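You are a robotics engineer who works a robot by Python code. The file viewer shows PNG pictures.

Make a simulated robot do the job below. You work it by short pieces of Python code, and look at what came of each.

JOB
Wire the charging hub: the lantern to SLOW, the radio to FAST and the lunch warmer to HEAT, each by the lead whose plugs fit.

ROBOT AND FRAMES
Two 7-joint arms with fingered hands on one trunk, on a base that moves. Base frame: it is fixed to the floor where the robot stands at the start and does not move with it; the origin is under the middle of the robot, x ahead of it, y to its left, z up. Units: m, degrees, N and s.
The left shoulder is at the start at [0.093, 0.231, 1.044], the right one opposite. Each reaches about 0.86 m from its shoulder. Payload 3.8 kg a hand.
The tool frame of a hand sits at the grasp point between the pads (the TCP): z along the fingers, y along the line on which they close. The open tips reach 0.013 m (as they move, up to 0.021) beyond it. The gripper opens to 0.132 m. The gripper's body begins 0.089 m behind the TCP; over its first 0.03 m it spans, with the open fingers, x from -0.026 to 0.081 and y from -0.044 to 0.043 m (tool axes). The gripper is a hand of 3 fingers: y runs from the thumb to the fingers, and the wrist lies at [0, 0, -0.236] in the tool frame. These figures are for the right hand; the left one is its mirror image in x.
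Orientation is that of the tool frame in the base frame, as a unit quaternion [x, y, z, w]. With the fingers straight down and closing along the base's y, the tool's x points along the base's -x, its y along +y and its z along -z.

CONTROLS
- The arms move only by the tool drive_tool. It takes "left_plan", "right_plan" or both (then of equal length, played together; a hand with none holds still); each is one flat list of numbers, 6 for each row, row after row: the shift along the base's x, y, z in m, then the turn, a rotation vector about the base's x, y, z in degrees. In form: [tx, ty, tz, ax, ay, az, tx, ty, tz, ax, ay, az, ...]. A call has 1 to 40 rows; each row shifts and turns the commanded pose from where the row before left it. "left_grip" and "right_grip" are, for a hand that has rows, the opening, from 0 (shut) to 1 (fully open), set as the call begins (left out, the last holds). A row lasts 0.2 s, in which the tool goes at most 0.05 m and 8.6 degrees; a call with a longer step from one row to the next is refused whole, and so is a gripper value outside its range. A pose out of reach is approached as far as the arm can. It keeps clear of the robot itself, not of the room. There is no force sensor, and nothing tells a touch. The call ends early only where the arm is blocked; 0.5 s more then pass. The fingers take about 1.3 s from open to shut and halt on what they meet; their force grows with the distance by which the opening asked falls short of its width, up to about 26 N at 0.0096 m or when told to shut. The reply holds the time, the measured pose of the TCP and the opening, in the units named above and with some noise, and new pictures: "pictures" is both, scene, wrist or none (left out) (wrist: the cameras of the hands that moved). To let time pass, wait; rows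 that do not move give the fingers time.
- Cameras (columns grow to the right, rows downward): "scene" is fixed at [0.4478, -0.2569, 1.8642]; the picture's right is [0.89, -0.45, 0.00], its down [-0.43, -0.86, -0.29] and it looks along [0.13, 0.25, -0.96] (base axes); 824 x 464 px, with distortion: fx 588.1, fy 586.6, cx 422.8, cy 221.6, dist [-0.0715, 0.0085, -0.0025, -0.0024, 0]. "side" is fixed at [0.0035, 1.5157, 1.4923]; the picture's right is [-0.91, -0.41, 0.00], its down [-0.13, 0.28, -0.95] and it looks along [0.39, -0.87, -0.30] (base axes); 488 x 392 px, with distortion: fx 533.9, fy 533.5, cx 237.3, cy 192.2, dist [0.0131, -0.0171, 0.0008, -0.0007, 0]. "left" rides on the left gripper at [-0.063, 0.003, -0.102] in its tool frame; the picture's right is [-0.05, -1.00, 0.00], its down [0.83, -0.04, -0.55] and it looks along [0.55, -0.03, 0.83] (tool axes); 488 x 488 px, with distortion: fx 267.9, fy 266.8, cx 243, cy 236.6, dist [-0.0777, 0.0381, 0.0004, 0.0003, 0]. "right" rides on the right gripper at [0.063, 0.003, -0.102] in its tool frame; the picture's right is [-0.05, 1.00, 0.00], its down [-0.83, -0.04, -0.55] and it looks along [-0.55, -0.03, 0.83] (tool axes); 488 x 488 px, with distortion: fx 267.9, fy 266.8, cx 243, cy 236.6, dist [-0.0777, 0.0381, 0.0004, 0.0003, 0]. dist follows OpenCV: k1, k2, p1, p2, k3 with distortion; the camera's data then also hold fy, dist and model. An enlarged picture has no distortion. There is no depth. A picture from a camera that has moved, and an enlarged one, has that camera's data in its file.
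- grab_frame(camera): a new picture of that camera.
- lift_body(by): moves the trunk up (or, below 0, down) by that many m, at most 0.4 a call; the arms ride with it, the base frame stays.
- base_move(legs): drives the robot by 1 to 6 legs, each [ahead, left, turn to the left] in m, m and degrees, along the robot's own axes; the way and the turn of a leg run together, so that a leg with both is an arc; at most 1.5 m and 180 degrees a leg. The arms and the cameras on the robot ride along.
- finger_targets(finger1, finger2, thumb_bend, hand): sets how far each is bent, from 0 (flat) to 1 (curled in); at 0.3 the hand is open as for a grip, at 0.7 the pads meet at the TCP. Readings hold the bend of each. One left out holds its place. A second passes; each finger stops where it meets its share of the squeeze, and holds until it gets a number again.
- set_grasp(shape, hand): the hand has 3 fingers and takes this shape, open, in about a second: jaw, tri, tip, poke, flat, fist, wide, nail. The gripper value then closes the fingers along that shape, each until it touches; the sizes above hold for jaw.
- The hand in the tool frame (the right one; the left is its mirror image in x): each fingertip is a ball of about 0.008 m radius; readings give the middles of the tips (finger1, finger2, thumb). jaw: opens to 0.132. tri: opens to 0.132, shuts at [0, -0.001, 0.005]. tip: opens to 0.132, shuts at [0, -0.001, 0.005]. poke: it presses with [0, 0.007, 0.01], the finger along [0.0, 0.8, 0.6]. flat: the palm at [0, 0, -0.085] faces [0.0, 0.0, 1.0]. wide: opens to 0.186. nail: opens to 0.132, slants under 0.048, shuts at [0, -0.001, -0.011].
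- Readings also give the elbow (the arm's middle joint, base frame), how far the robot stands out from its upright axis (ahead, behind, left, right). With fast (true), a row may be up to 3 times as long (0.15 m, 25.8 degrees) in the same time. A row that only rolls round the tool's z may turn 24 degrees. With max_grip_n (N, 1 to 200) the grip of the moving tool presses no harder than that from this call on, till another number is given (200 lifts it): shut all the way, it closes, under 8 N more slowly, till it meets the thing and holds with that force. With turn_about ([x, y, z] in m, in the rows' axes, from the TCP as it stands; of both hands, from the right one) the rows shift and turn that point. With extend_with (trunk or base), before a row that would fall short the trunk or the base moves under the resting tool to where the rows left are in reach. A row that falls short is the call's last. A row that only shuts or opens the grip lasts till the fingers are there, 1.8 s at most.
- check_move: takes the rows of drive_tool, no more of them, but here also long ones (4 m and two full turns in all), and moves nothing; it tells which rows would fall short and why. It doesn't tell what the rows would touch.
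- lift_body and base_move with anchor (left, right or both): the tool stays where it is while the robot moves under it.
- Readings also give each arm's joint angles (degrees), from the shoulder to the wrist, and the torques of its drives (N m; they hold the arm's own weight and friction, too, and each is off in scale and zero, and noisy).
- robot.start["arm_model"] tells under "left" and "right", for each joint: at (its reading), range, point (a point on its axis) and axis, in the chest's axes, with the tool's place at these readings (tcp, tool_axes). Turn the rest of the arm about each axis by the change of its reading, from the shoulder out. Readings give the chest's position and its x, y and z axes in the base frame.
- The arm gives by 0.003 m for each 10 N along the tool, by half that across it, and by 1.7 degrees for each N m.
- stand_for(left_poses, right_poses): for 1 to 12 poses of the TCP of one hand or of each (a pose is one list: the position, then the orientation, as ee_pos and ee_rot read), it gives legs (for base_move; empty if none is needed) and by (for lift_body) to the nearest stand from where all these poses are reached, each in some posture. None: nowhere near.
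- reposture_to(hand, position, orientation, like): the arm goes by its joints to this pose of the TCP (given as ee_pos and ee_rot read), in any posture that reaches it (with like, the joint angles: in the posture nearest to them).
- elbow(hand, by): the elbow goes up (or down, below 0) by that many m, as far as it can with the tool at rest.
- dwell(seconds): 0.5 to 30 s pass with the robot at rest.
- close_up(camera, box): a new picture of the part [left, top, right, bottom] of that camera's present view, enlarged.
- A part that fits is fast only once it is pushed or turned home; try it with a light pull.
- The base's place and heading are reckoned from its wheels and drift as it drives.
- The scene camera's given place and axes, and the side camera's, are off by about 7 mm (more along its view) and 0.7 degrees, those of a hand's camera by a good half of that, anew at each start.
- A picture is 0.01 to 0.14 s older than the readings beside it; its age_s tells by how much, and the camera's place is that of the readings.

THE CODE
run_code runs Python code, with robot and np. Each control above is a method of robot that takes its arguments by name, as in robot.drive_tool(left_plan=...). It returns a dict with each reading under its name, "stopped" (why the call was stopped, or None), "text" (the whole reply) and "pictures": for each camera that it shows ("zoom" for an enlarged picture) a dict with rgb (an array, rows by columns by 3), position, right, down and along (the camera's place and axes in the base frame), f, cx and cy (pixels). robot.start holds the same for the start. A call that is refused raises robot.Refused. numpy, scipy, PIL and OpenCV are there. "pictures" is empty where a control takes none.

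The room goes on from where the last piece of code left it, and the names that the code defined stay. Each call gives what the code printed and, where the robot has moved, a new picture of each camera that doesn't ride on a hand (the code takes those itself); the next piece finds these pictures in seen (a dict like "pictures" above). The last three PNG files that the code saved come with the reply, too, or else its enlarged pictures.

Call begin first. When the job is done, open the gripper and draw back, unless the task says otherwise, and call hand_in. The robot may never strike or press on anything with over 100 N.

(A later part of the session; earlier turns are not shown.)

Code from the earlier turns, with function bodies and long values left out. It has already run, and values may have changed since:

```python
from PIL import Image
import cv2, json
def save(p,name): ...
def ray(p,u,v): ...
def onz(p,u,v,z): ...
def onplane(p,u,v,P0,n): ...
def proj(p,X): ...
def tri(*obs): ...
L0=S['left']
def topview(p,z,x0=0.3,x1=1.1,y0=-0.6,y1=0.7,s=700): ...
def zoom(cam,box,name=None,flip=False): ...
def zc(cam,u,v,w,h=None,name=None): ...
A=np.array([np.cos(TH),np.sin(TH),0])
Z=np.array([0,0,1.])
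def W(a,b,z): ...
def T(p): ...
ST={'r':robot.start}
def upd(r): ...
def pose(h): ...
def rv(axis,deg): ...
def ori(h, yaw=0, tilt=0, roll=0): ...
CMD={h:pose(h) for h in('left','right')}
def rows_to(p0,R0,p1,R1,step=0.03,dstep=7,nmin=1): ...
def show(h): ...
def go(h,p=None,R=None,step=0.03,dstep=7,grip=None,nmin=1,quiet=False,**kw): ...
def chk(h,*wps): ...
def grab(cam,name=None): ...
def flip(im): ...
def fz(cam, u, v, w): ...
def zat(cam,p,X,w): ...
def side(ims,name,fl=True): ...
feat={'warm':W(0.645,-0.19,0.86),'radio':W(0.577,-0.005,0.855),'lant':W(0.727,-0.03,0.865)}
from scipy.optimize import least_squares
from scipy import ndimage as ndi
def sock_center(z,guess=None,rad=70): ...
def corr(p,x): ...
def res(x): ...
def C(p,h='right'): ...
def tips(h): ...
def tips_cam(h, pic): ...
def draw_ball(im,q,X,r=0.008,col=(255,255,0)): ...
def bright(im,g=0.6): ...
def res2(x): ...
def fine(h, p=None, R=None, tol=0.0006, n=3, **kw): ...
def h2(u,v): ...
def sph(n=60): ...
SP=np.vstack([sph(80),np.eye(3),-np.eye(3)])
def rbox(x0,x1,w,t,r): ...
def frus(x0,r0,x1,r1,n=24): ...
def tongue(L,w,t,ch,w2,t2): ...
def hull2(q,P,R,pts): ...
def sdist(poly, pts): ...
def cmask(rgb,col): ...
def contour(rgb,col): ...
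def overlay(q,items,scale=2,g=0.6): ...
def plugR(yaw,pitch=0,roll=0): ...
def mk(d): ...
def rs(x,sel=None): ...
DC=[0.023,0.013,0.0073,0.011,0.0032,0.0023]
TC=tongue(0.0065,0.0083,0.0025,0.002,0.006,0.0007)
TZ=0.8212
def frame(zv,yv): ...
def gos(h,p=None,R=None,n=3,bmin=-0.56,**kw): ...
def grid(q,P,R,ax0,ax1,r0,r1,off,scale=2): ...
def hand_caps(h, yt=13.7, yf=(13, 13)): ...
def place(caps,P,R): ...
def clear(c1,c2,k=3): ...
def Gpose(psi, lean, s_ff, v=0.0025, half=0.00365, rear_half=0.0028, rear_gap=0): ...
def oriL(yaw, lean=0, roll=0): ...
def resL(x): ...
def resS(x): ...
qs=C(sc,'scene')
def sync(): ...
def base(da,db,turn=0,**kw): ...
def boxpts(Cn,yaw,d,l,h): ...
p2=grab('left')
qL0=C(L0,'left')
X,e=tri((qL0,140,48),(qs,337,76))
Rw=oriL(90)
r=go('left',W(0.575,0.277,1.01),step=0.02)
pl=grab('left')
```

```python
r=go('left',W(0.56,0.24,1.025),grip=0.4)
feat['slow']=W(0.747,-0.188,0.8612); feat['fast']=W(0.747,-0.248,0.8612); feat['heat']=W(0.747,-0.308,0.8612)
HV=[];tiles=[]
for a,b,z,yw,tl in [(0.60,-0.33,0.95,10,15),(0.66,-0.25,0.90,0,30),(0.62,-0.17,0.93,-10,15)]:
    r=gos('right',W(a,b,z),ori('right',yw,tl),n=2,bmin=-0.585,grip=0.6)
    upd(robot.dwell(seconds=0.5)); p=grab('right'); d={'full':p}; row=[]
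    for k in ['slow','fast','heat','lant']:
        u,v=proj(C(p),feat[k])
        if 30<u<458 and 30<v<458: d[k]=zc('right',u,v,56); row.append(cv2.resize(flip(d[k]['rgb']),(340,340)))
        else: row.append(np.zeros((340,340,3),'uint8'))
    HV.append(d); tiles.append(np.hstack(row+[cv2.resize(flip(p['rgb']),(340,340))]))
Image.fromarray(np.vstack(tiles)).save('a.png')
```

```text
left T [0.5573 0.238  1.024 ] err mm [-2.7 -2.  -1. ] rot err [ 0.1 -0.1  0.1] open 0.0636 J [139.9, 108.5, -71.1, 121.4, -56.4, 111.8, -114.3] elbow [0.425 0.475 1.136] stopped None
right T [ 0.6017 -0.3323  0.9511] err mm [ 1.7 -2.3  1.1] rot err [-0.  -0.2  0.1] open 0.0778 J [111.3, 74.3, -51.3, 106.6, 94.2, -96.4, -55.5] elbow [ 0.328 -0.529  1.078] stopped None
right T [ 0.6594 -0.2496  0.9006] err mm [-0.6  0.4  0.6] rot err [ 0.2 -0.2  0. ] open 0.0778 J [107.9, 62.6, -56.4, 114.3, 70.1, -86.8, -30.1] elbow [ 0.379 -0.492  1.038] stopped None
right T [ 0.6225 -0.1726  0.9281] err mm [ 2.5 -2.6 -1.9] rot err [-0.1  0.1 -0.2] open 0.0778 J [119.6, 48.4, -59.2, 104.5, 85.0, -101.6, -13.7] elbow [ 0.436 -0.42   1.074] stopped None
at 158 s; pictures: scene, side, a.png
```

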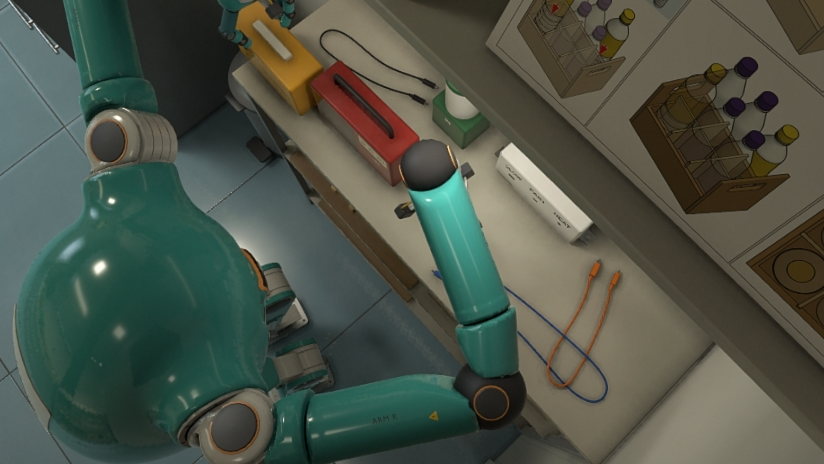

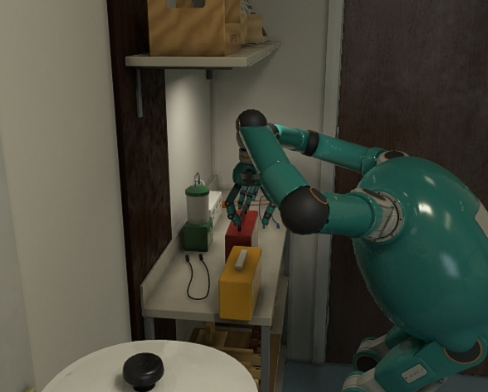

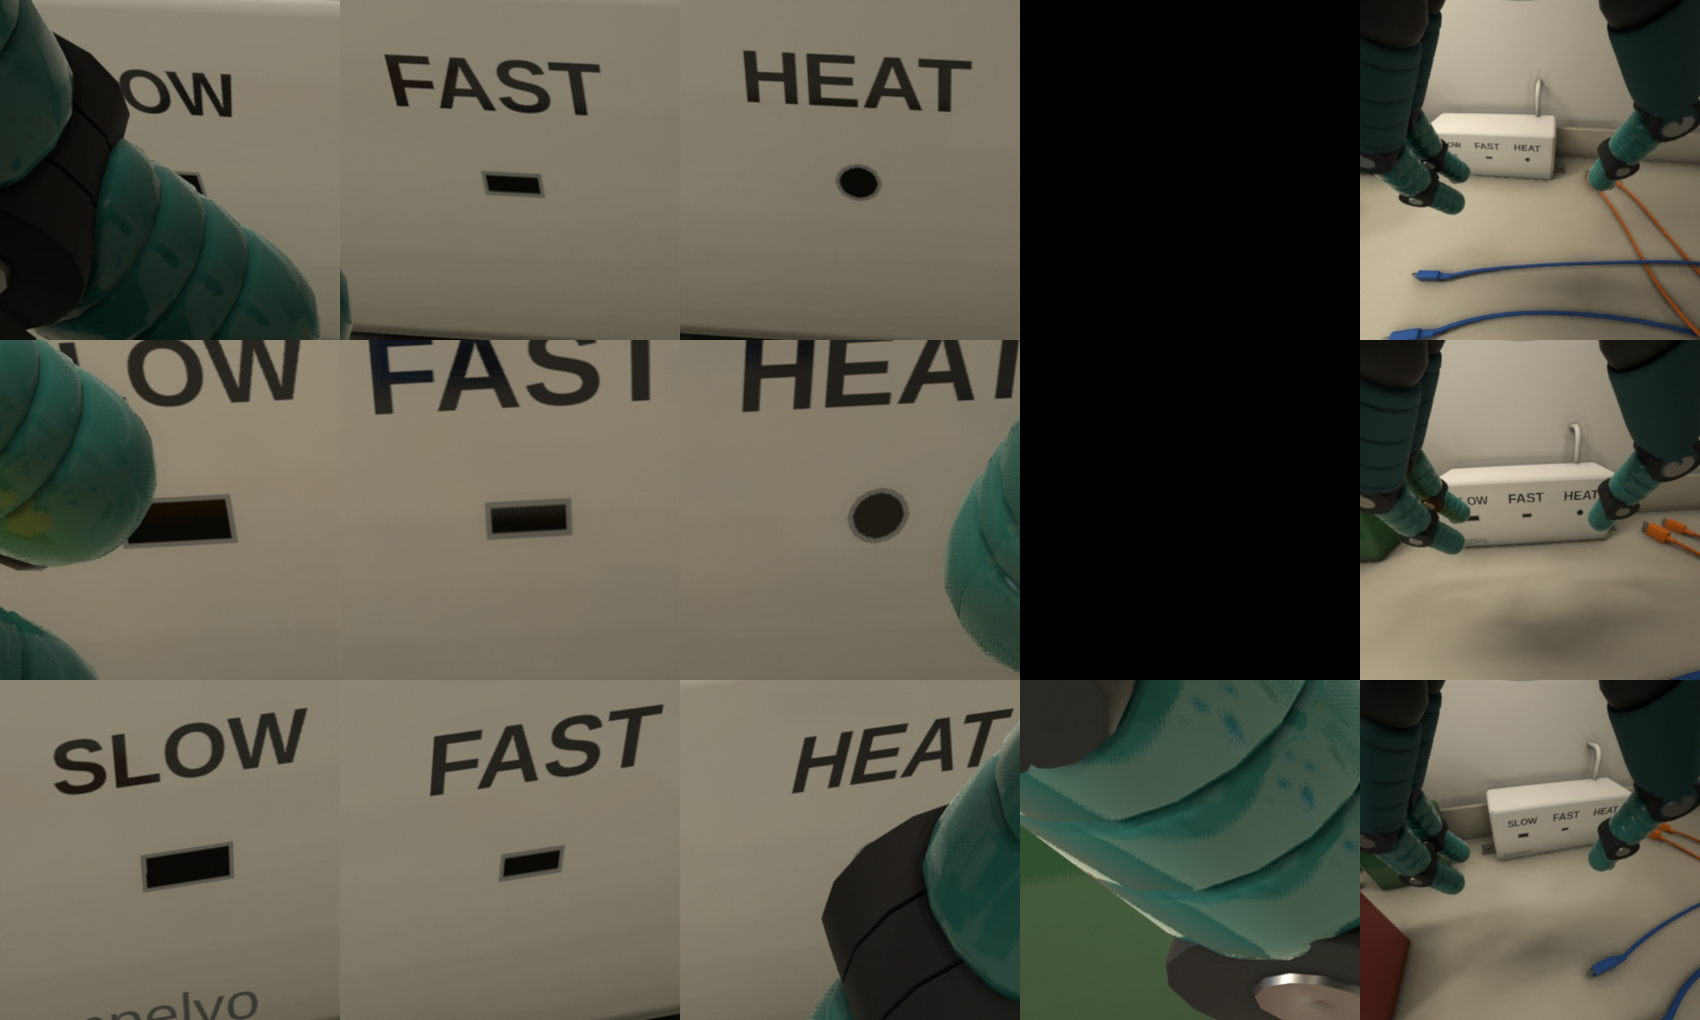

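```python
def dark_center(z,guess=None,rad=110,thr=0.55):
    im=np.asarray(z['rgb']).astype(float).sum(-1); H,Wd=im.shape
    g=np.array(guess if guess is not None else (Wd/2,H/2)); yy,xx=np.mgrid[:H,:Wd]; d=np.hypot(xx-g[0],yy-g[1])
    m=(im<thr*np.median(im[d<rad]))&(d<rad); lab,n=ndi.label(m); best=None
    for i in range(1,n+1):
        s_=lab==i
        if s_.sum()<100: continue
        c=np.array([xx[s_].mean(),yy[s_].mean()]); dd=np.hypot(*(c-g))
        if best is None or dd<best[0]: best=(dd,c,s_)
    return best[1],best[2]
for k,ii in [('fast',(0,1,2)),('heat',(0,1))]:
    X,e=tri(*[(C(HV[i][k]),*dark_center(HV[i][k])[0]) for i in ii]); feat[k]=X; print(k,T(X),e)
c,m=dark_center(HV[2]['slow']); feat['slow']=onplane(C(HV[2]['slow']),*c,feat['fast'],A); print('slow',T(feat['slow']))
for k,i in [('slow',2),('fast',1),('heat',1)]:
    q=C(HV[i][k]); c,m=dark_center(HV[i][k]); ys,xs=np.nonzero(m^ndi.binary_erosion(m)); P=np.array([T(onplane(q,x,y,feat[k],A)) for x,y in zip(xs,ys)])
    print(k,(P.max(0)-P.min(0))*1000)
OV=[]
for a,b,z,yw,tl in [(0.68,-0.36,0.93,-35,10),(0.715,-0.435,0.92,15,5)]:
    r=gos('right',W(a,b,z),ori('right',yw,tl),n=3,bmin=-0.585,grip=0.6)
    upd(robot.dwell(seconds=0.5)); p=grab('right'); OV.append(zat('right',C(p),W(0.755,-0.43,0.83),120))
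Image.fromarray(cv2.resize(np.hstack([bright(o['rgb']) for o in OV]),None,fx=2,fy=2,interpolation=cv2.INTER_CUBIC)).save('a.png')
```

```text
fast [ 0.7419 -0.2501  0.862 ] [0.0001, 0.0004, 0.0003]
heat [ 0.7415 -0.3104  0.8628] [0.0, 0.0]
slow [ 0.7419 -0.1899  0.8611]
slow [ 0.     13.5205  5.9769]
fast [0.     9.7493 3.7777]
heat [0.     6.8242 6.7551]
right T [ 0.6802 -0.3621  0.9298] err mm [ 0.2 -2.1 -0.2] rot err [-0.1  0.1 -0.3] open 0.0779 J [117.5, 60.2, -60.4, 81.4, 84.8, -102.9, -22.9] elbow [ 0.395 -0.474  1.076] stopped None
right T [ 0.7164 -0.4352  0.9203] err mm [ 1.4 -0.2  0.3] rot err [0.2 0.1 0.3] open 0.0779 J [117.7, 56.4, -59.6, 54.1, 85.8, -101.7, -95.8] elbow [ 0.406 -0.46   1.073] stopped None
at 166 s; pictures: scene, side, a.png
```

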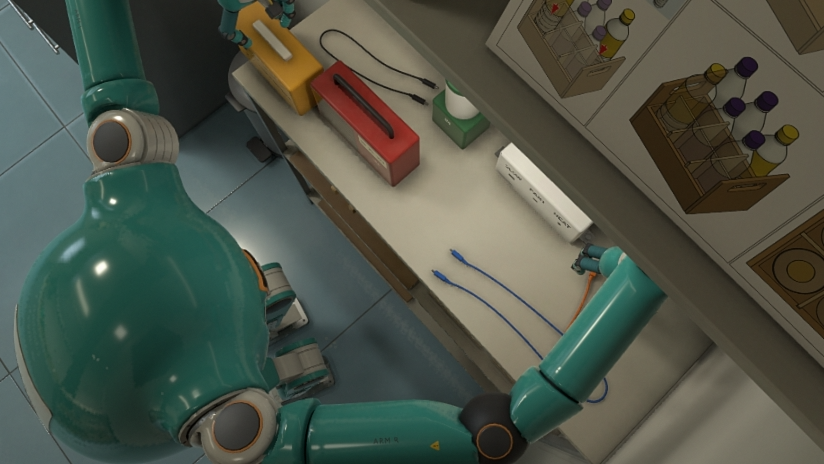

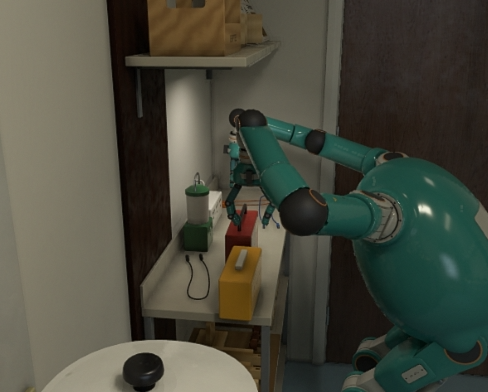

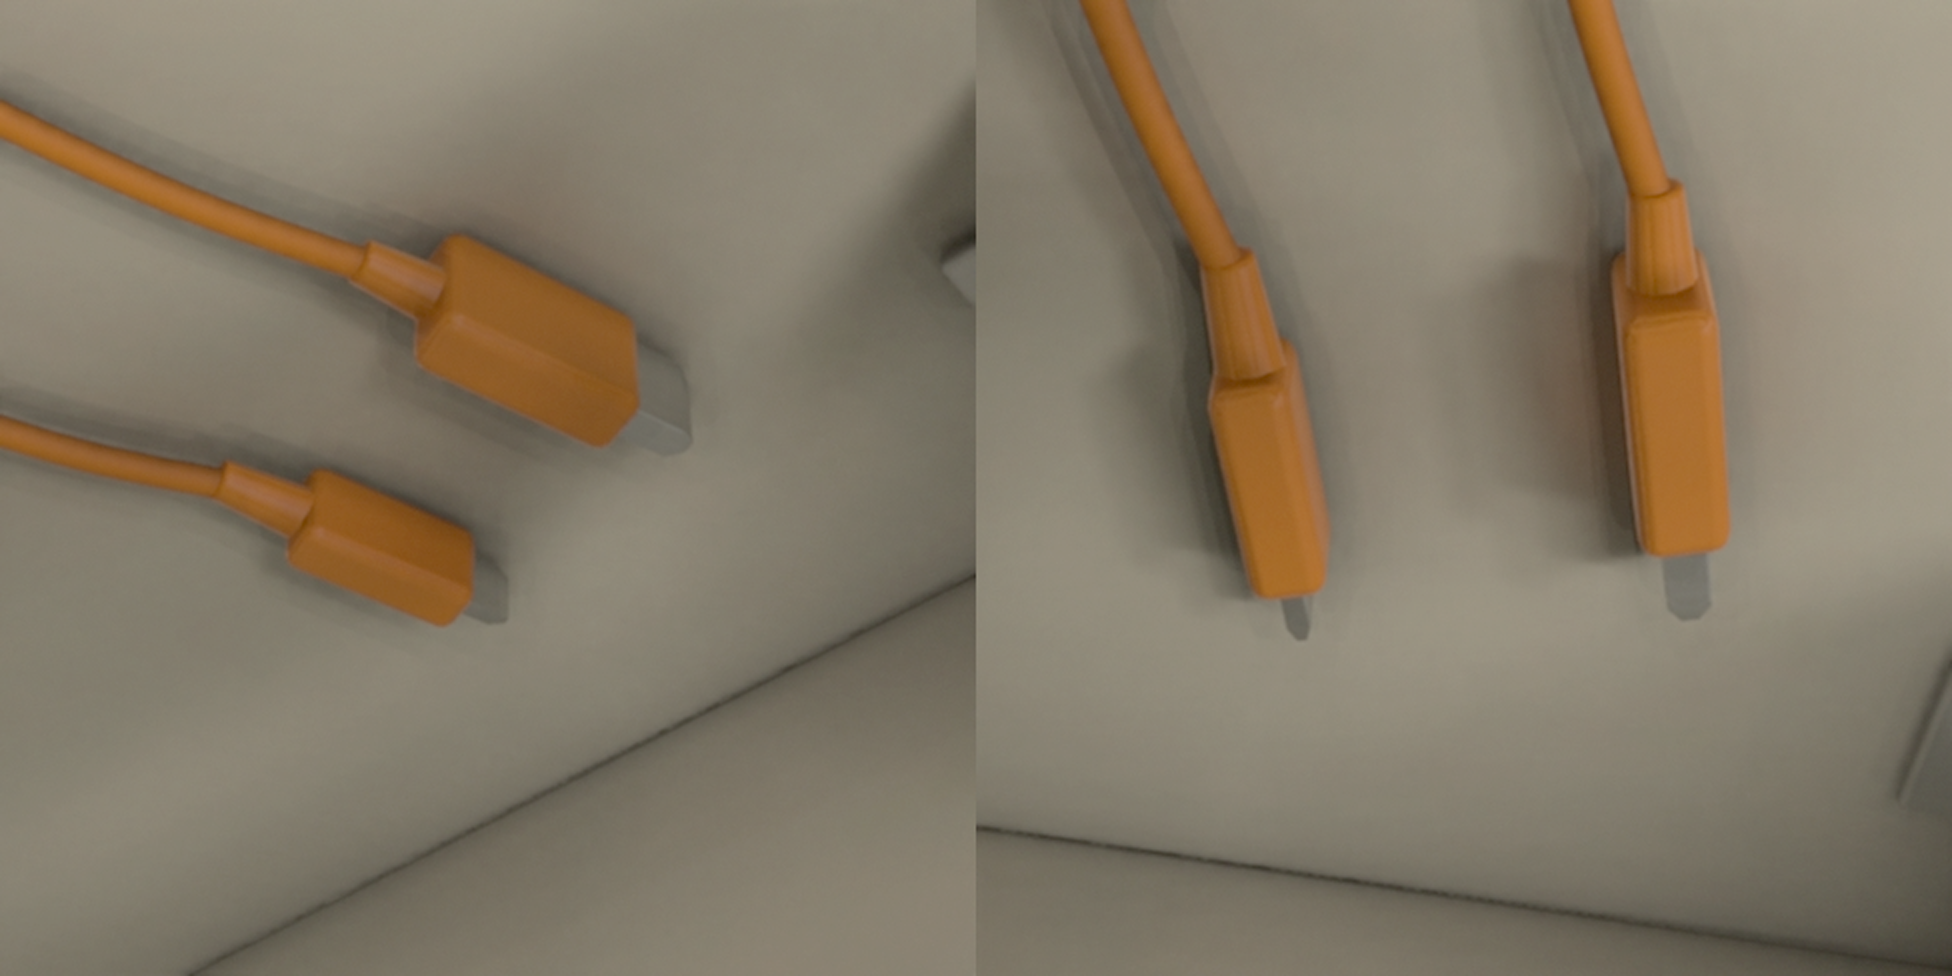

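```python
def fit(views,x0,parts,col,fixed={},ths=(10,5,3),occ=None,prior=None,dims=None):
    cs=[]
    for q in views:
        c=contour(q['rgb'],col); H,Wd=q['rgb'].shape[:2]
        c=c[(c[:,0]>1)&(c[:,1]>1)&(c[:,0]<Wd-2)&(c[:,1]<H-2)]
        if occ is not None:
            m=occ(q); c=c[~m[c[:,1].astype(int),c[:,0].astype(int)]]
        cs.append(c)
    x=np.array(list(x0)+(list(dims) if dims is not None else []),float)
    for k,v in fixed.items(): x[k]=v
    free=[i for i in range(len(x)) if i not in fixed]; sc_=np.array([.001]*3+[1]*3+[.001]*6)[:len(x)]
    def rs(x,sel=None):
        pp=parts if dims is None else mk(x[6:]); P,R=W(*x[:3]),plugR(*x[3:6])
        return [np.min([sdist(hull2(q,P,R,p_),c if sel is None else c[sel[i]]) for p_ in pp],0)+0.5 for i,(q,c) in enumerate(zip(views,cs))]
    for th in ths:
        sel=[np.abs(d)<th for d in rs(x)]
        def f(y):
            xx=x.copy(); xx[free]=y*sc_[free]; o=np.concatenate(rs(xx,sel))
            if prior is not None: o=np.r_[o,prior(xx)]
            return o
        s_=least_squares(f,x[free]/sc_[free],loss='soft_l1',jac='3-point',diff_step=None); x[free]=s_.x*sc_[free]
    print('fit',x,'n',[int(s.sum()) for s in sel],'rms %.2f'%np.sqrt(np.mean(s_.fun**2)))
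    return x
qs2=[C(o) for o in OV]
def init(pa,pb,L,hw):
    X,_=tri((qs2[0],*h2(*pa)),(qs2[1],*h2(*pb))); return T(X+plugR(17)[:,0]*L/2-Z*hw)
oA=fit(qs2,[*init((525,378),(1680-976,437),0.025,0.008),17,0,90],None,'orange',dims=[0.025,0.017,0.009,0.011,0.0032,0.0023],fixed={9:0.011})
oC=fit(qs2,[*init((378,578),(1270-976,495),0.023,0.0065),17,0,90],None,'orange',dims=DC,fixed={9:0.011})
TA=tongue(0.009,0.012,0.0045,0.002,0.010,0.0025)
it=[(W(*oA[:3]),plugR(*oA[3:6]),mk(oA[6:])+[TA]),(W(*oC[:3]),plugR(*oC[3:6]),mk(oC[6:])+[TC])]
Image.fromarray(np.hstack([overlay(q,it) for q in qs2])).save('a.png')
```

```text
fit [ 0.7532 -0.4083  0.8284 19.1545  0.0566 88.124   0.0258  0.018   0.008   0.011   0.003   0.0023] n [356, 413] rms 0.97
fit [ 0.7692 -0.4455  0.826  18.6534 -0.4686 89.0268  0.0243  0.0131  0.0072  0.011   0.003   0.0024] n [302, 373] rms 1.04
at 166 s; pictures: a.png
```

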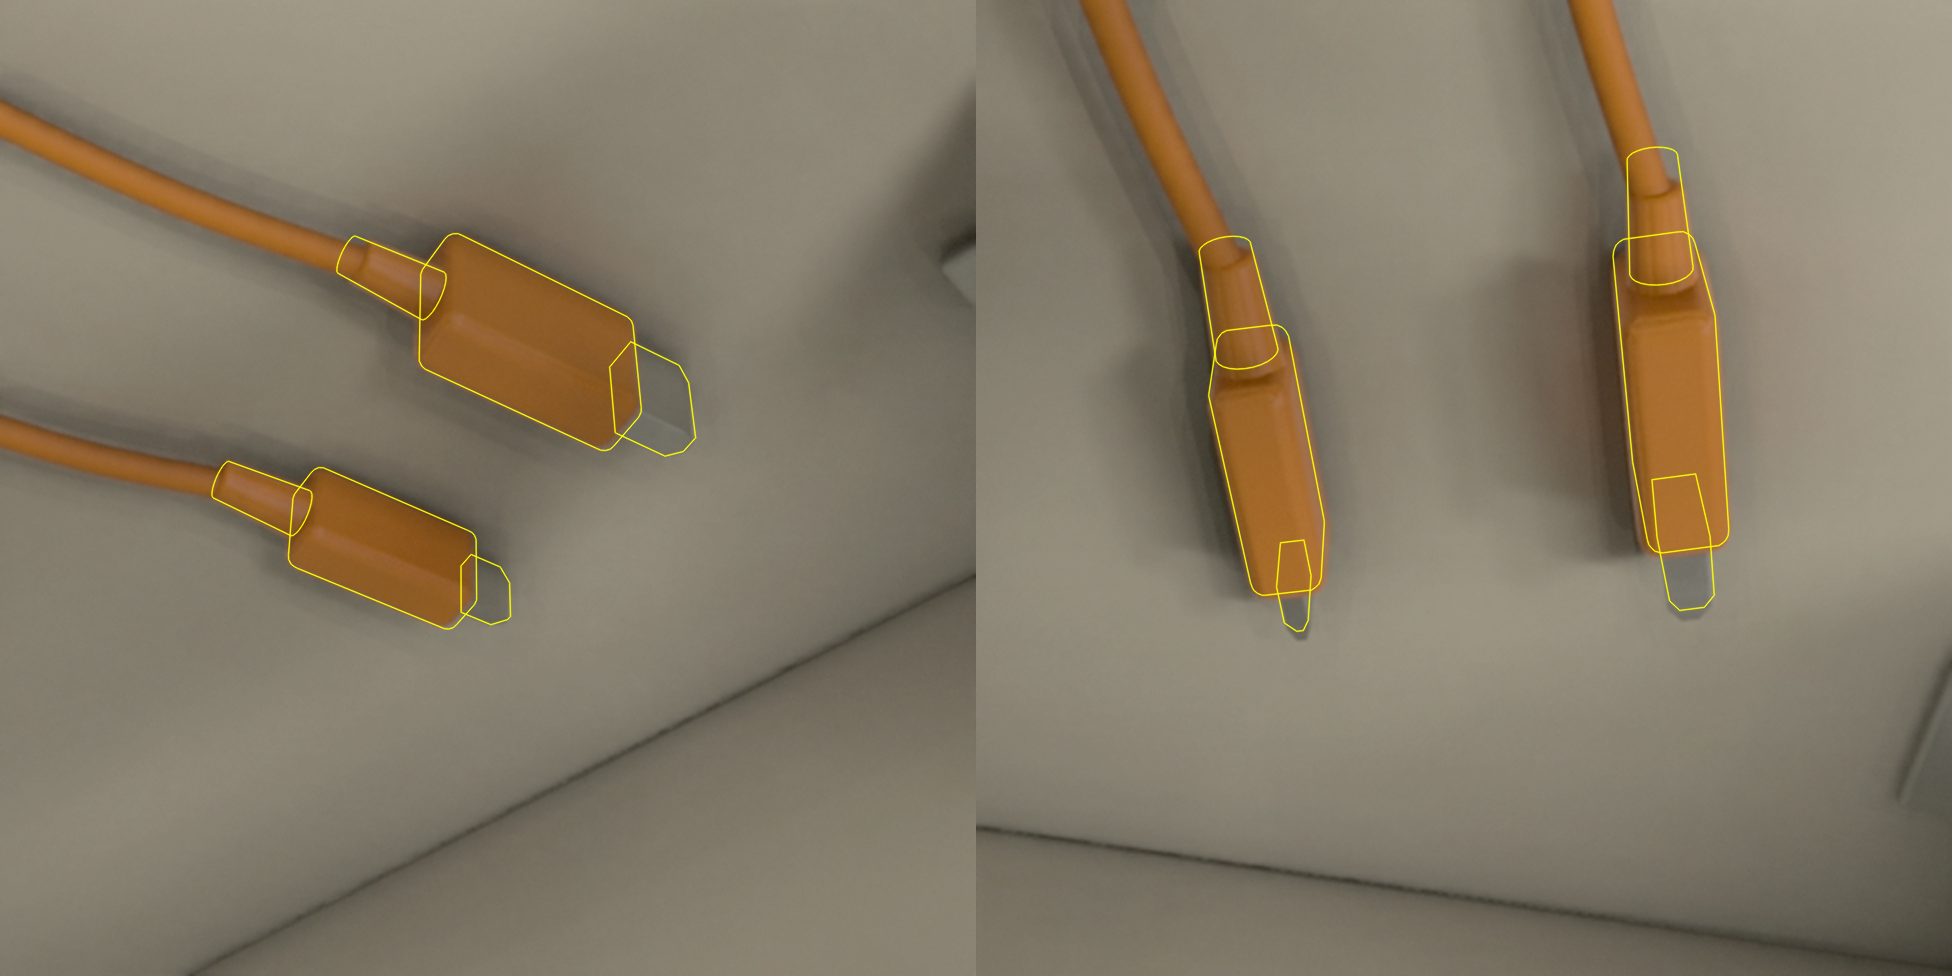

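```python
DA=[0.025,0.0175,0.0085,0.009,0.0031,0.0023]; PA=mk(DA); TA=tongue(0.0095,0.012,0.0045,0.002,0.010,0.0025)
def settle(h,p,R=None,n=3,tol=0.0008,**kw):
    r=go(h,p,R,quiet=True,**kw)
    for i in range(n):
        e=np.array(p)-pose(h)[0]
        if np.linalg.norm(e)<tol or r['stopped']: break
        r=go(h,CMD[h][0]+0.7*e,quiet=True)
    print(h,'at',T(pose(h)[0]),'err',(T(pose(h)[0]-p)*1000).round(1),'cmd off',(T(CMD[h][0]-p)*1000).round(1),'open',ST['r'][h+'_opening'])
    return r
def finger_mask(h,grow=0.0015):
    def f(q):
        t=ST['r'][h+'_fingertips']; caps=place(hand_caps(h,-t[2][1]*1000,(t[0][1]*1000,t[1][1]*1000)),*pose(h))
        m=np.zeros(q['rgb'].shape[:2],'uint8')
        for n,a,b,r_ in caps:
            if n[-1] in '01' and n!='th2':
                pts=np.vstack([a+(r_+grow)*SP,b+(r_+grow)*SP]); cv2.fillConvexPoly(m,np.round(hull2(q,np.zeros(3),np.eye(3),pts)).astype('int32'),1)
        return m>0
    return f
def look(h,X,w=150):
    p=C(grab(h),h); u,v=proj(p,X); u=np.clip(u,w/2,487-w/2); v=np.clip(v,w/2,487-w/2); return C(zc(h,u,v,w),h)
def view(q,x,parts,h=None,name='a.png',scale=2):
    im=overlay(q,[(W(*x[:3]),plugR(*x[3:6]),parts)] if x is not None else [],scale=scale)
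    im=flip(im)
    if name: Image.fromarray(im).save(name)
    return im
def srel(h,x):  # fingertips in the plug frame, mm
    P,R=W(*x[:3]),plugR(*x[3:6]); return np.array([R.T@(t-P) for t in tips(h)])*1000
x=oA[:6].copy(); x[2]=TZ+0.00875
Rh=ori('right',x[3],0); tgt=W(*x[:3])+plugR(x[3])[:,0]*-0.0205; tgt[2]=TZ+0.014
r=go('right',tgt+Z*0.035,Rh,grip=0.25); r=go('right',grip=0.19,nmin=3,quiet=True)
settle('right',tgt+Z*0.012,step=0.01)
q=look('right',W(*x[:3])-plugR(x[3])[:,0]*0.015)
x=fit([q],x,PA,'orange',fixed={2:TZ+0.00875,4:0,5:90},occ=finger_mask('right'))
print(srel('right',x)); view(q,x,PA+[TA]);
```

```text
right T [ 0.7331 -0.4142  0.8675] err mm [-0.7  0.8 -2.7] rot err [-0.1 -0.1 -0.3] open 0.0378 J [116.8, 47.4, -62.3, 43.9, 82.8, -100.6, -101.9] elbow [ 0.439 -0.422  1.052] stopped None
right at [ 0.7334 -0.4154  0.8476] err [-0.4 -0.3  0.4] cmd off [ 0.5 -0.4  0. ] open 0.0246
fit [ 0.7522 -0.4083  0.83   19.2379  0.     90.    ] n [515] rms 0.97
[[-31.8092  12.3505 -19.3464]
 [ -8.1974  12.5216 -20.9773]
 [-20.3079  14.314   21.4314]]
at 170 s; pictures: scene, side, a.png
```

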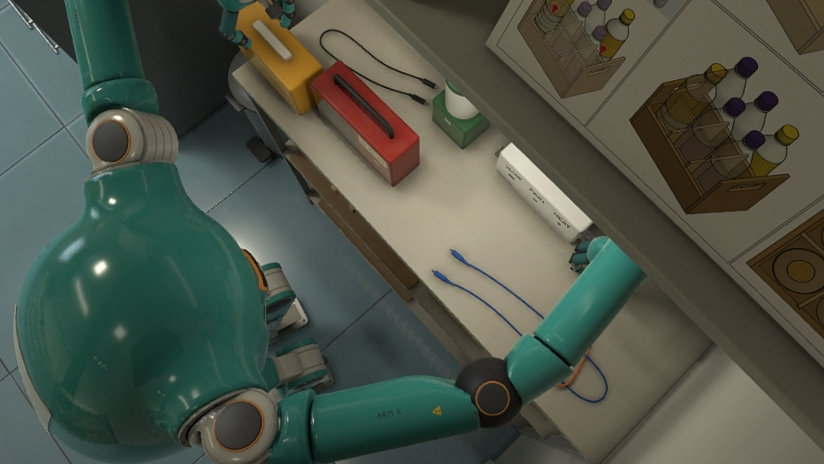

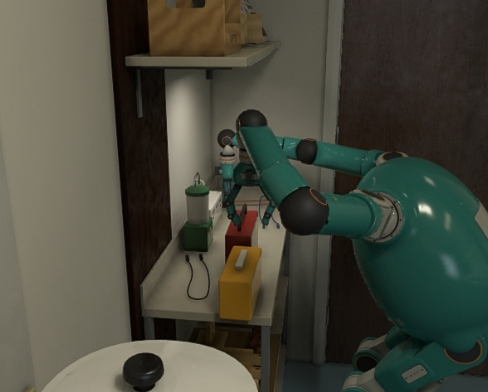

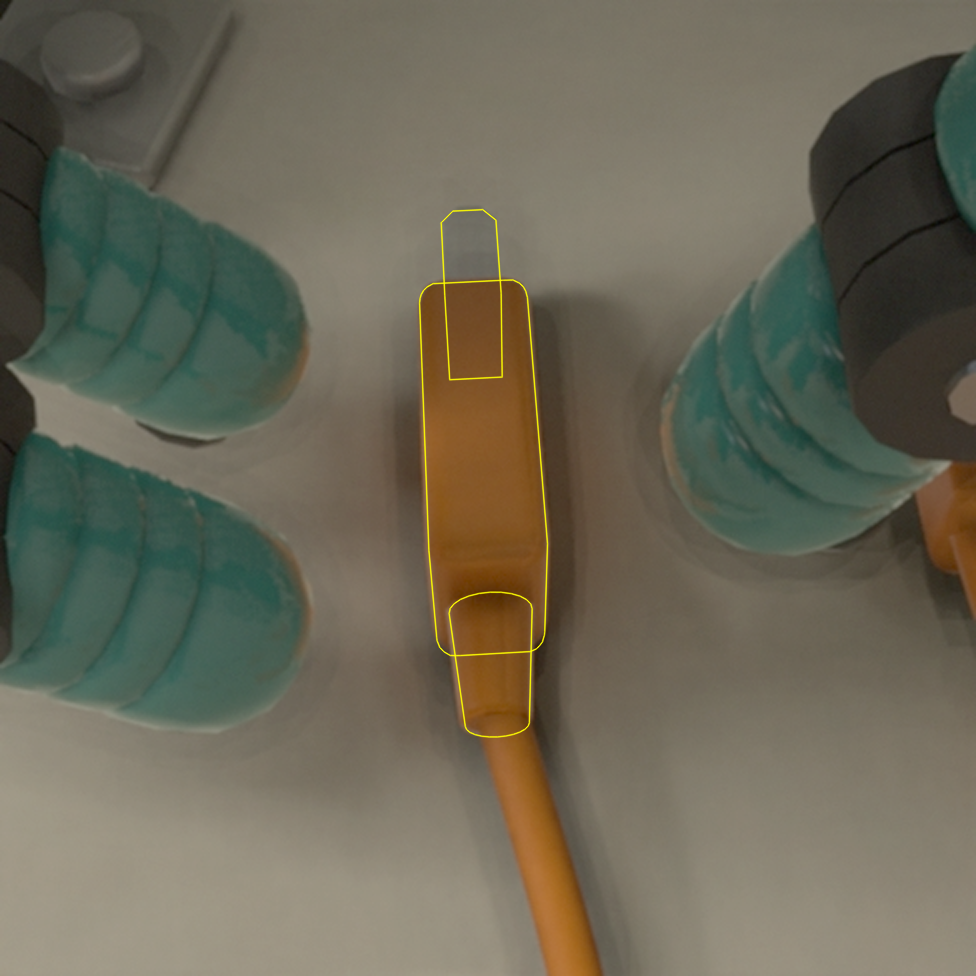

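```python
settle('right',tgt+Z*0.0005,step=0.004)
r=go('right',grip=0.0,max_grip_n=12,nmin=1); upd(robot.dwell(seconds=0.7)); print(ST['r']['right_fingertips'],ST['r']['right_opening'],ST['r']['right_bend'])
q=look('right',W(*x[:3])-plugR(x[3])[:,0]*0.015)
x=fit([q],x,PA,'orange',fixed={2:TZ+0.00875,4:0,5:90},occ=finger_mask('right'))
print(srel('right',x)); view(q,x,PA+[TA]);
```

```text
right at [ 0.7349 -0.4152  0.8352] err [ 1.1 -0.2 -0.5] cmd off [-0.3 -0.7 -0.6] open 0.0246
right T [ 0.7348 -0.4153  0.835 ] err mm [ 1.4  0.4 -0.1] rot err [-0.  -0.3 -0.3] open 0.0033 J [113.8, 47.5, -63.9, 45.2, 83.5, -96.8, -101.4] elbow [ 0.437 -0.423  1.04 ] stopped None
[[0.0118, 0.0096, 0.0053], [-0.0122, 0.0102, 0.0058], [0.0, -0.0094, 0.0038]] 0.0022 [0.69, 0.68, 0.69]
fit [ 0.7508 -0.4075  0.83   18.9036  0.     90.    ] n [155] rms 0.77
[[-29.4766  -0.2178  -7.3805]
 [ -5.4743  -0.6417  -7.9467]
 [-17.7072   1.379   11.6306]]
at 174 s; pictures: scene, side, a.png
```

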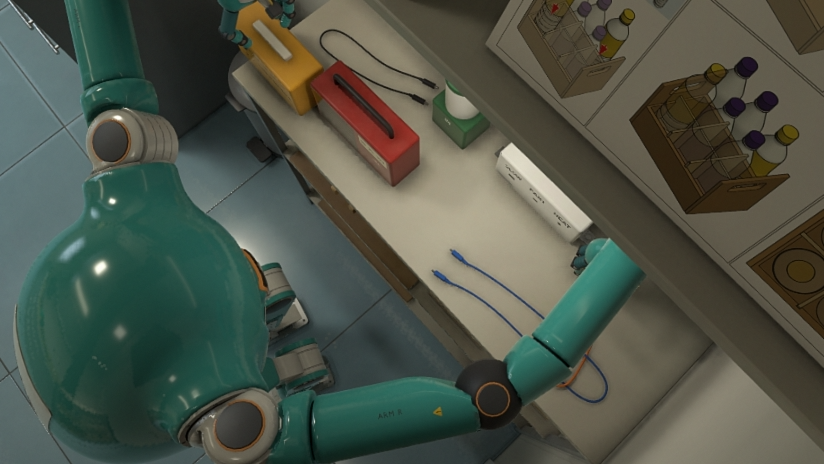

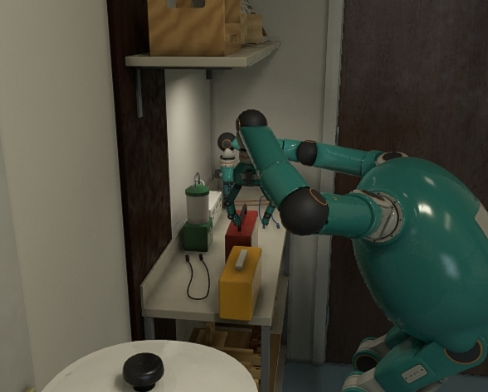

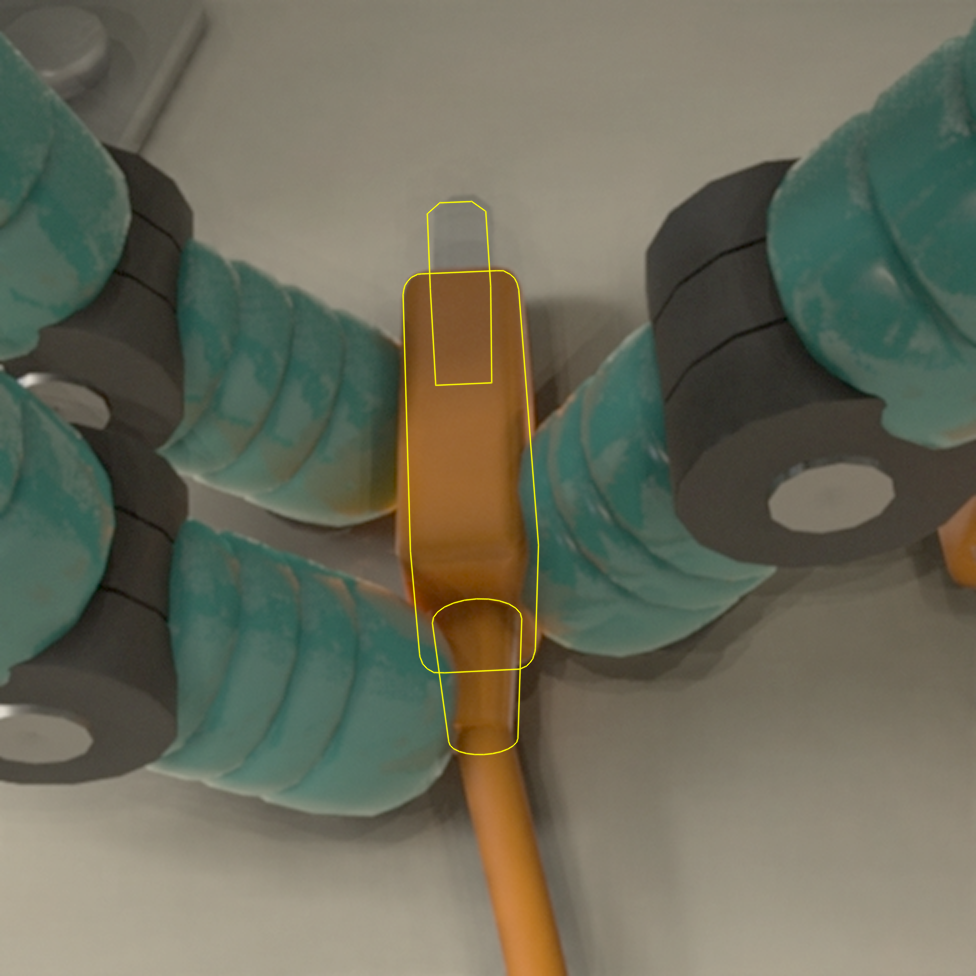

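```python
ims=[]
for F in (8,5,3,8):
    r=go('right',grip=0.0,max_grip_n=F,nmin=3,quiet=True); upd(robot.dwell(seconds=0.7)); print(F,ST['r']['right_fingertips'],ST['r']['right_opening'],ST['r']['right_bend'])
    q=look('right',pose('right')[0],130); ims.append({'rgb':bright(q['rgb'])})
side(ims,'a.png')
r=go('right',CMD['right'][0]+Z*0.03,step=0.008); print(ST['r']['right_fingertips'],ST['r']['right_opening'])
q=look('right',pose('right')[0],150); view(q,None,None,name='b.png');
```

```text
8 [[0.0121, 0.0096, 0.0065], [-0.0122, 0.0102, 0.0058], [0.0, -0.0094, 0.0038]] 0.0012 [0.69, 0.68, 0.7]
5 [[0.0121, 0.0096, 0.0065], [-0.0122, 0.0102, 0.0058], [-0.0002, -0.0115, 0.0048]] 0.0012 [0.69, 0.68, 0.7]
3 [[0.0121, 0.0096, 0.0065], [-0.0122, 0.0102, 0.0058], [-0.0002, -0.0115, 0.0048]] 0.0015 [0.69, 0.68, 0.7]
8 [[0.0121, 0.0096, 0.0065], [-0.0122, 0.01, 0.0064], [-0.0002, -0.0099, 0.0037]] 0.0014 [0.69, 0.68, 0.69]
right T [ 0.7326 -0.4168  0.865 ] err mm [-0.9 -1.1 -0.1] rot err [-0.  -0.3 -0.3] open 0.0014 J [116.4, 47.5, -63.2, 43.8, 83.5, -99.7, -102.1] elbow [ 0.437 -0.421  1.054] stopped None
[[0.0121, 0.0096, 0.0065], [-0.0122, 0.01, 0.0064], [-0.0002, -0.0099, 0.0037]] 0.0014
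at 181 s; pictures: scene, side, a.png, b.png
```

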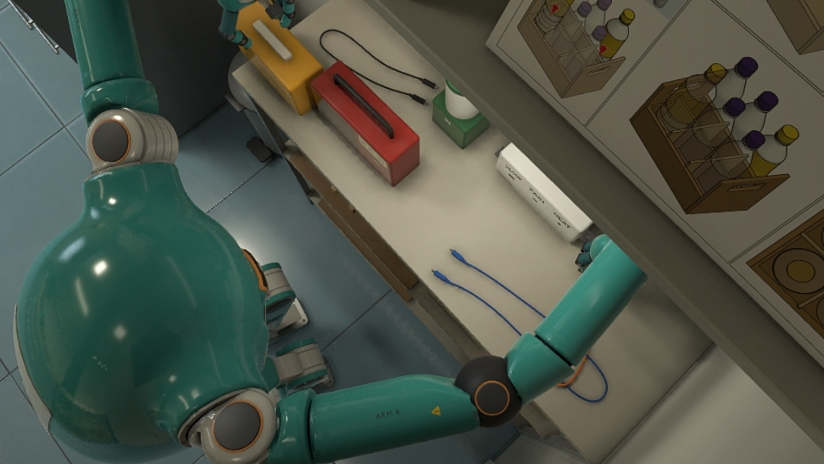

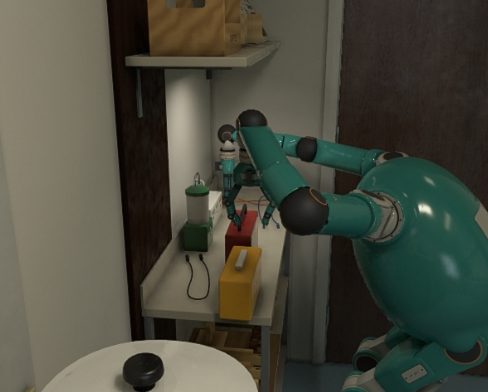

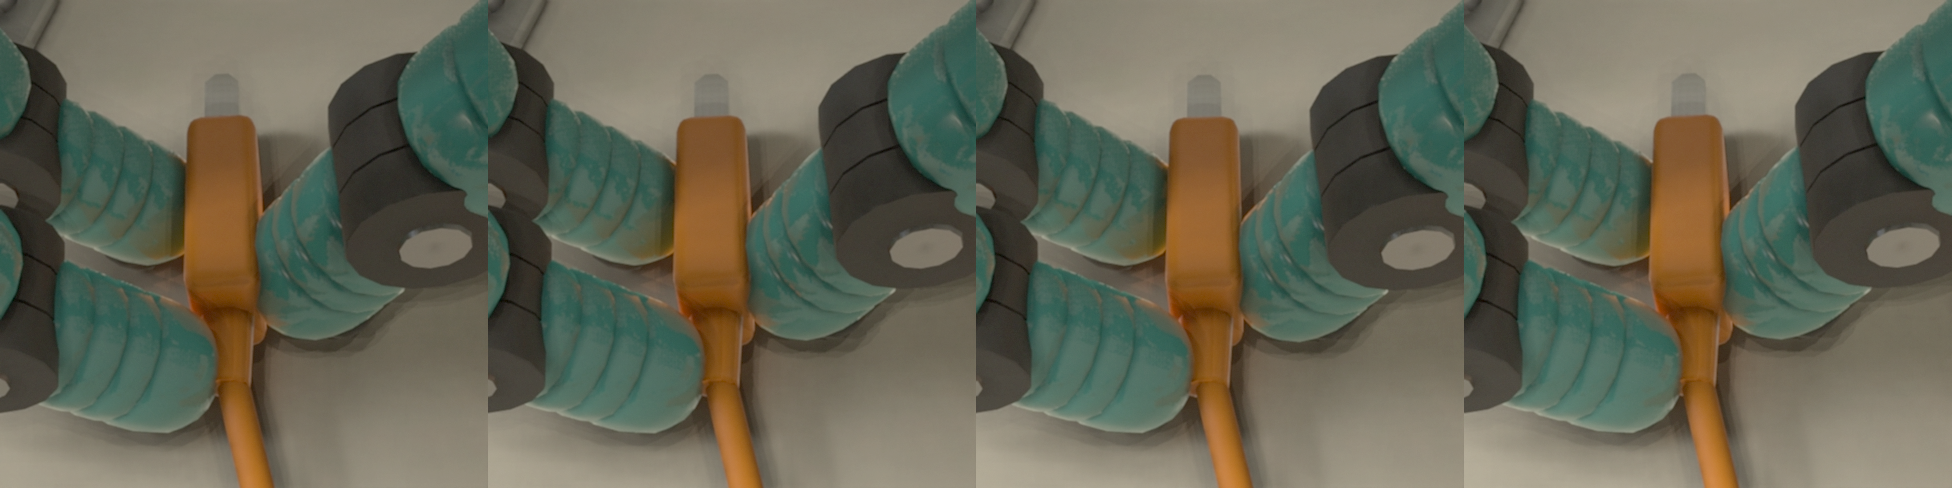

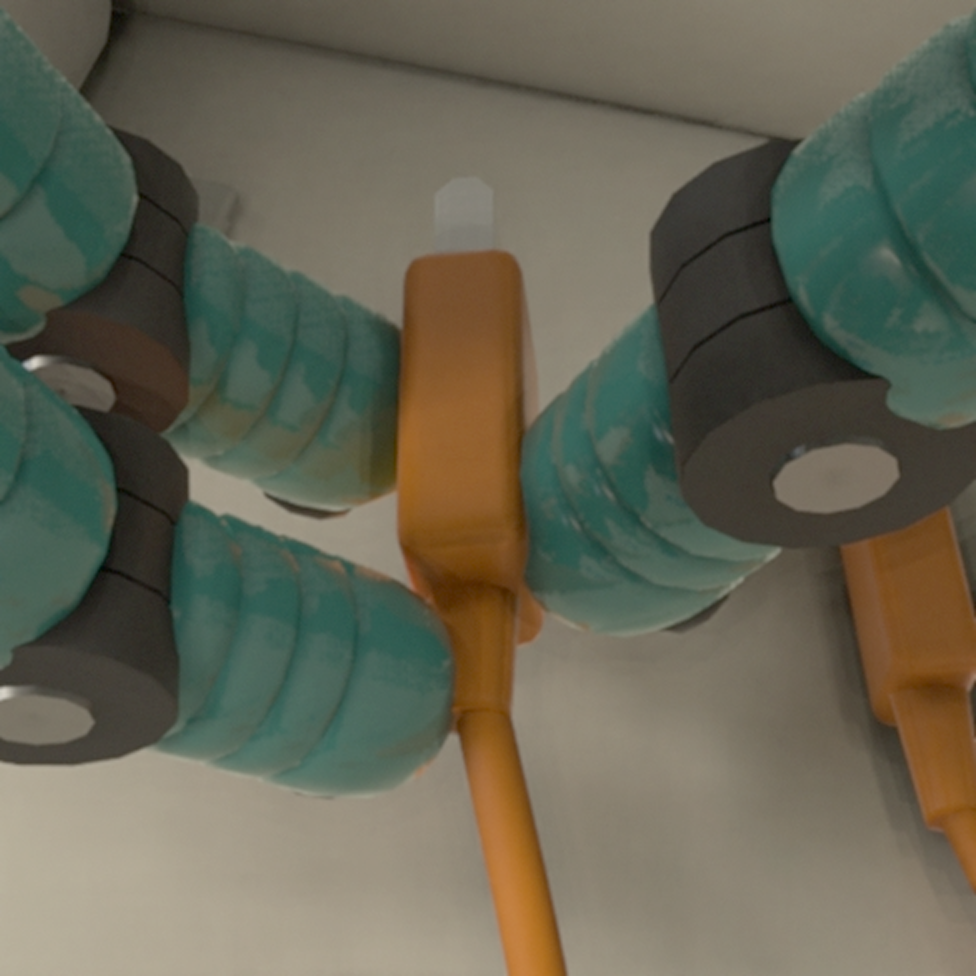

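```python
r=go('right',W(0.68,-0.37,0.868),ori('right',50,0),step=0.015,dstep=5)
r=go('right',W(0.66,-0.28,0.865),ori('right',85,0),step=0.015,dstep=5)
r=go('right',W(0.655,-0.19,0.855),ori('right',95,0),step=0.015,dstep=5)
q=look('right',pose('right')[0],150); view(q,None,None,name='b.png');
zoom('scene',[420,170,680,420],'a.png');
```

```text
right T [ 0.6806 -0.3691  0.8673] err mm [ 0.6  0.9 -0.7] rot err [-0.1 -0.1 -0.2] open 0.0014 J [113.1, 57.5, -63.3, 72.1, 89.6, -100.1, -114.5] elbow [ 0.403 -0.467  1.05 ] stopped None
right T [ 0.6601 -0.2781  0.8641] err mm [ 0.1  1.9 -0.9] rot err [-0.1 -0.1 -0.3] open 0.0014 J [113.1, 52.8, -61.9, 83.5, 90.1, -101.0, -133.7] elbow [ 0.419 -0.449  1.042] stopped None
right T [ 0.654  -0.1904  0.8562] err mm [-1.  -0.4  1.2] rot err [-0.  -0.3 -0.3] open 0.0014 J [115.5, 43.2, -63.8, 84.5, 89.6, -100.2, -133.1] elbow [ 0.451 -0.402  1.042] stopped None
at 187 s; pictures: scene, side, b.png, a.png
```

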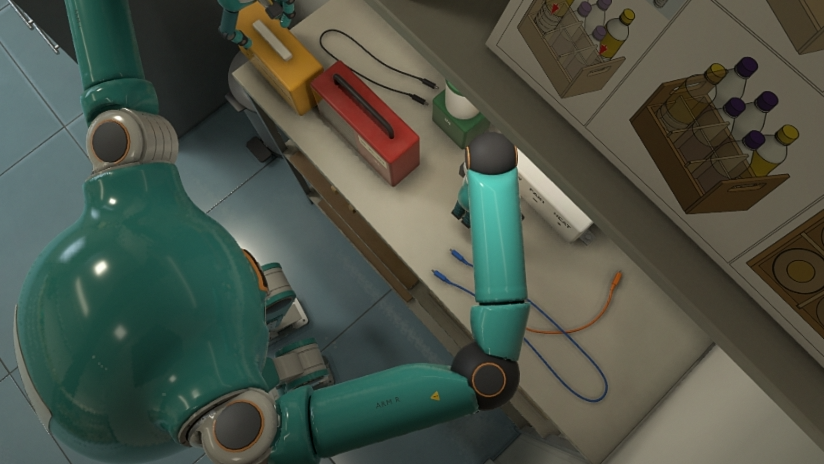

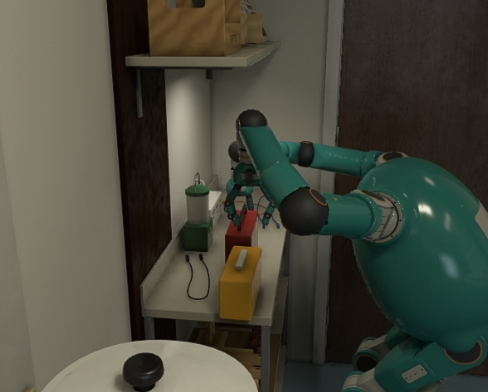

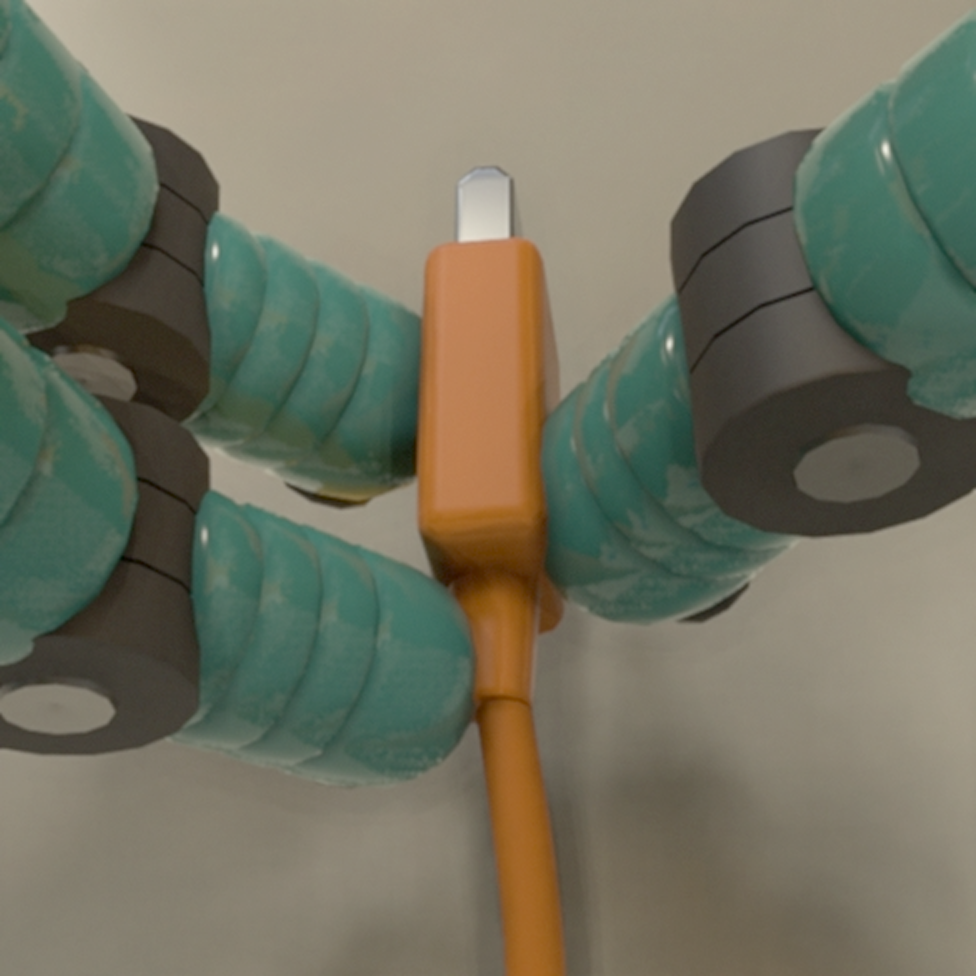

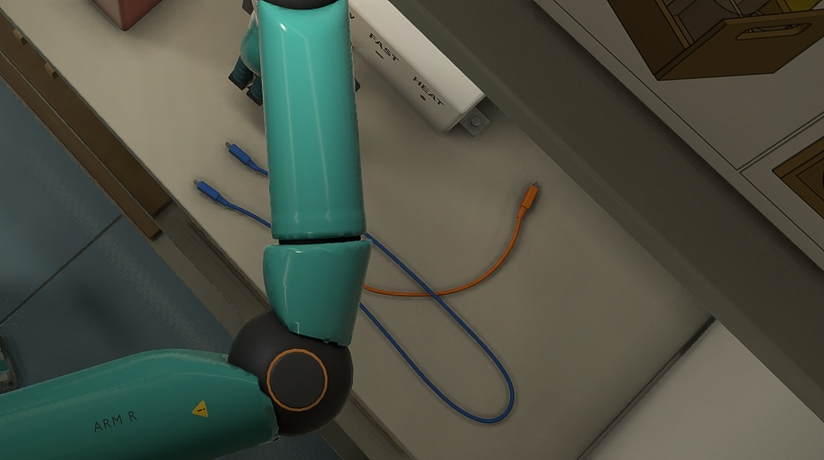

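```python
settle('right',W(0.66,-0.175,TZ+0.0145),step=0.005,n=1)
r=go('right',grip=0.2,nmin=3,quiet=True)
q0=look('right',pose('right')[0],150)
r=go('right',CMD['right'][0]+Z*0.04,step=0.012)
q=look('right',W(0.66,-0.17,TZ+0.009),150)
x=fit([q],[0.6585,-0.157,TZ+0.00875,95,0,90],PA,'orange',fixed={2:TZ+0.00875,4:0,5:90},occ=finger_mask('right'),ths=(20,10,5,3)); oA=x
Image.fromarray(np.hstack([view(q0,None,None,name=None,scale=1),view(q,x,PA+[TA],name=None,scale=1)])).save('a.png')
r=go('right',W(0.62,-0.25,0.95))
r=gos('right',W(0.52,-0.38,0.97),ori('right',80,0),n=2,bmin=-0.585)
```

```text
right at [ 0.6591 -0.1748  0.8353] err [-0.9  0.2 -0.4] cmd off [ 0.3  0.6 -0.8] open 0.0014
right T [ 0.6587 -0.1737  0.8769] err mm [-1.6  0.7  2. ] rot err [ 0.  -0.2 -0.3] open 0.0271 J [117.8, 40.4, -62.8, 81.3, 90.0, -102.3, -132.7] elbow [ 0.457 -0.385  1.051] stopped None
fit [ 0.6596 -0.1545  0.83   86.8762  0.     90.    ] n [404] rms 0.97
right T [ 0.6202 -0.2513  0.951 ] err mm [ 0.2 -1.3  1. ] rot err [ 0.  -0.2 -0.3] open 0.0271 J [125.6, 56.3, -66.2, 89.4, 102.0, -104.2, -136.2] elbow [ 0.41  -0.447  1.11 ] stopped None
right T [ 0.5191 -0.3776  0.9698] err mm [-0.9  2.4 -0.2] rot err [ 0.  -0.3  0.1] open 0.0271 J [120.7, 83.8, -61.0, 107.2, 109.2, -106.2, -129.8] elbow [ 0.288 -0.541  1.114] stopped None
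at 195 s; pictures: scene, side, a.png
```

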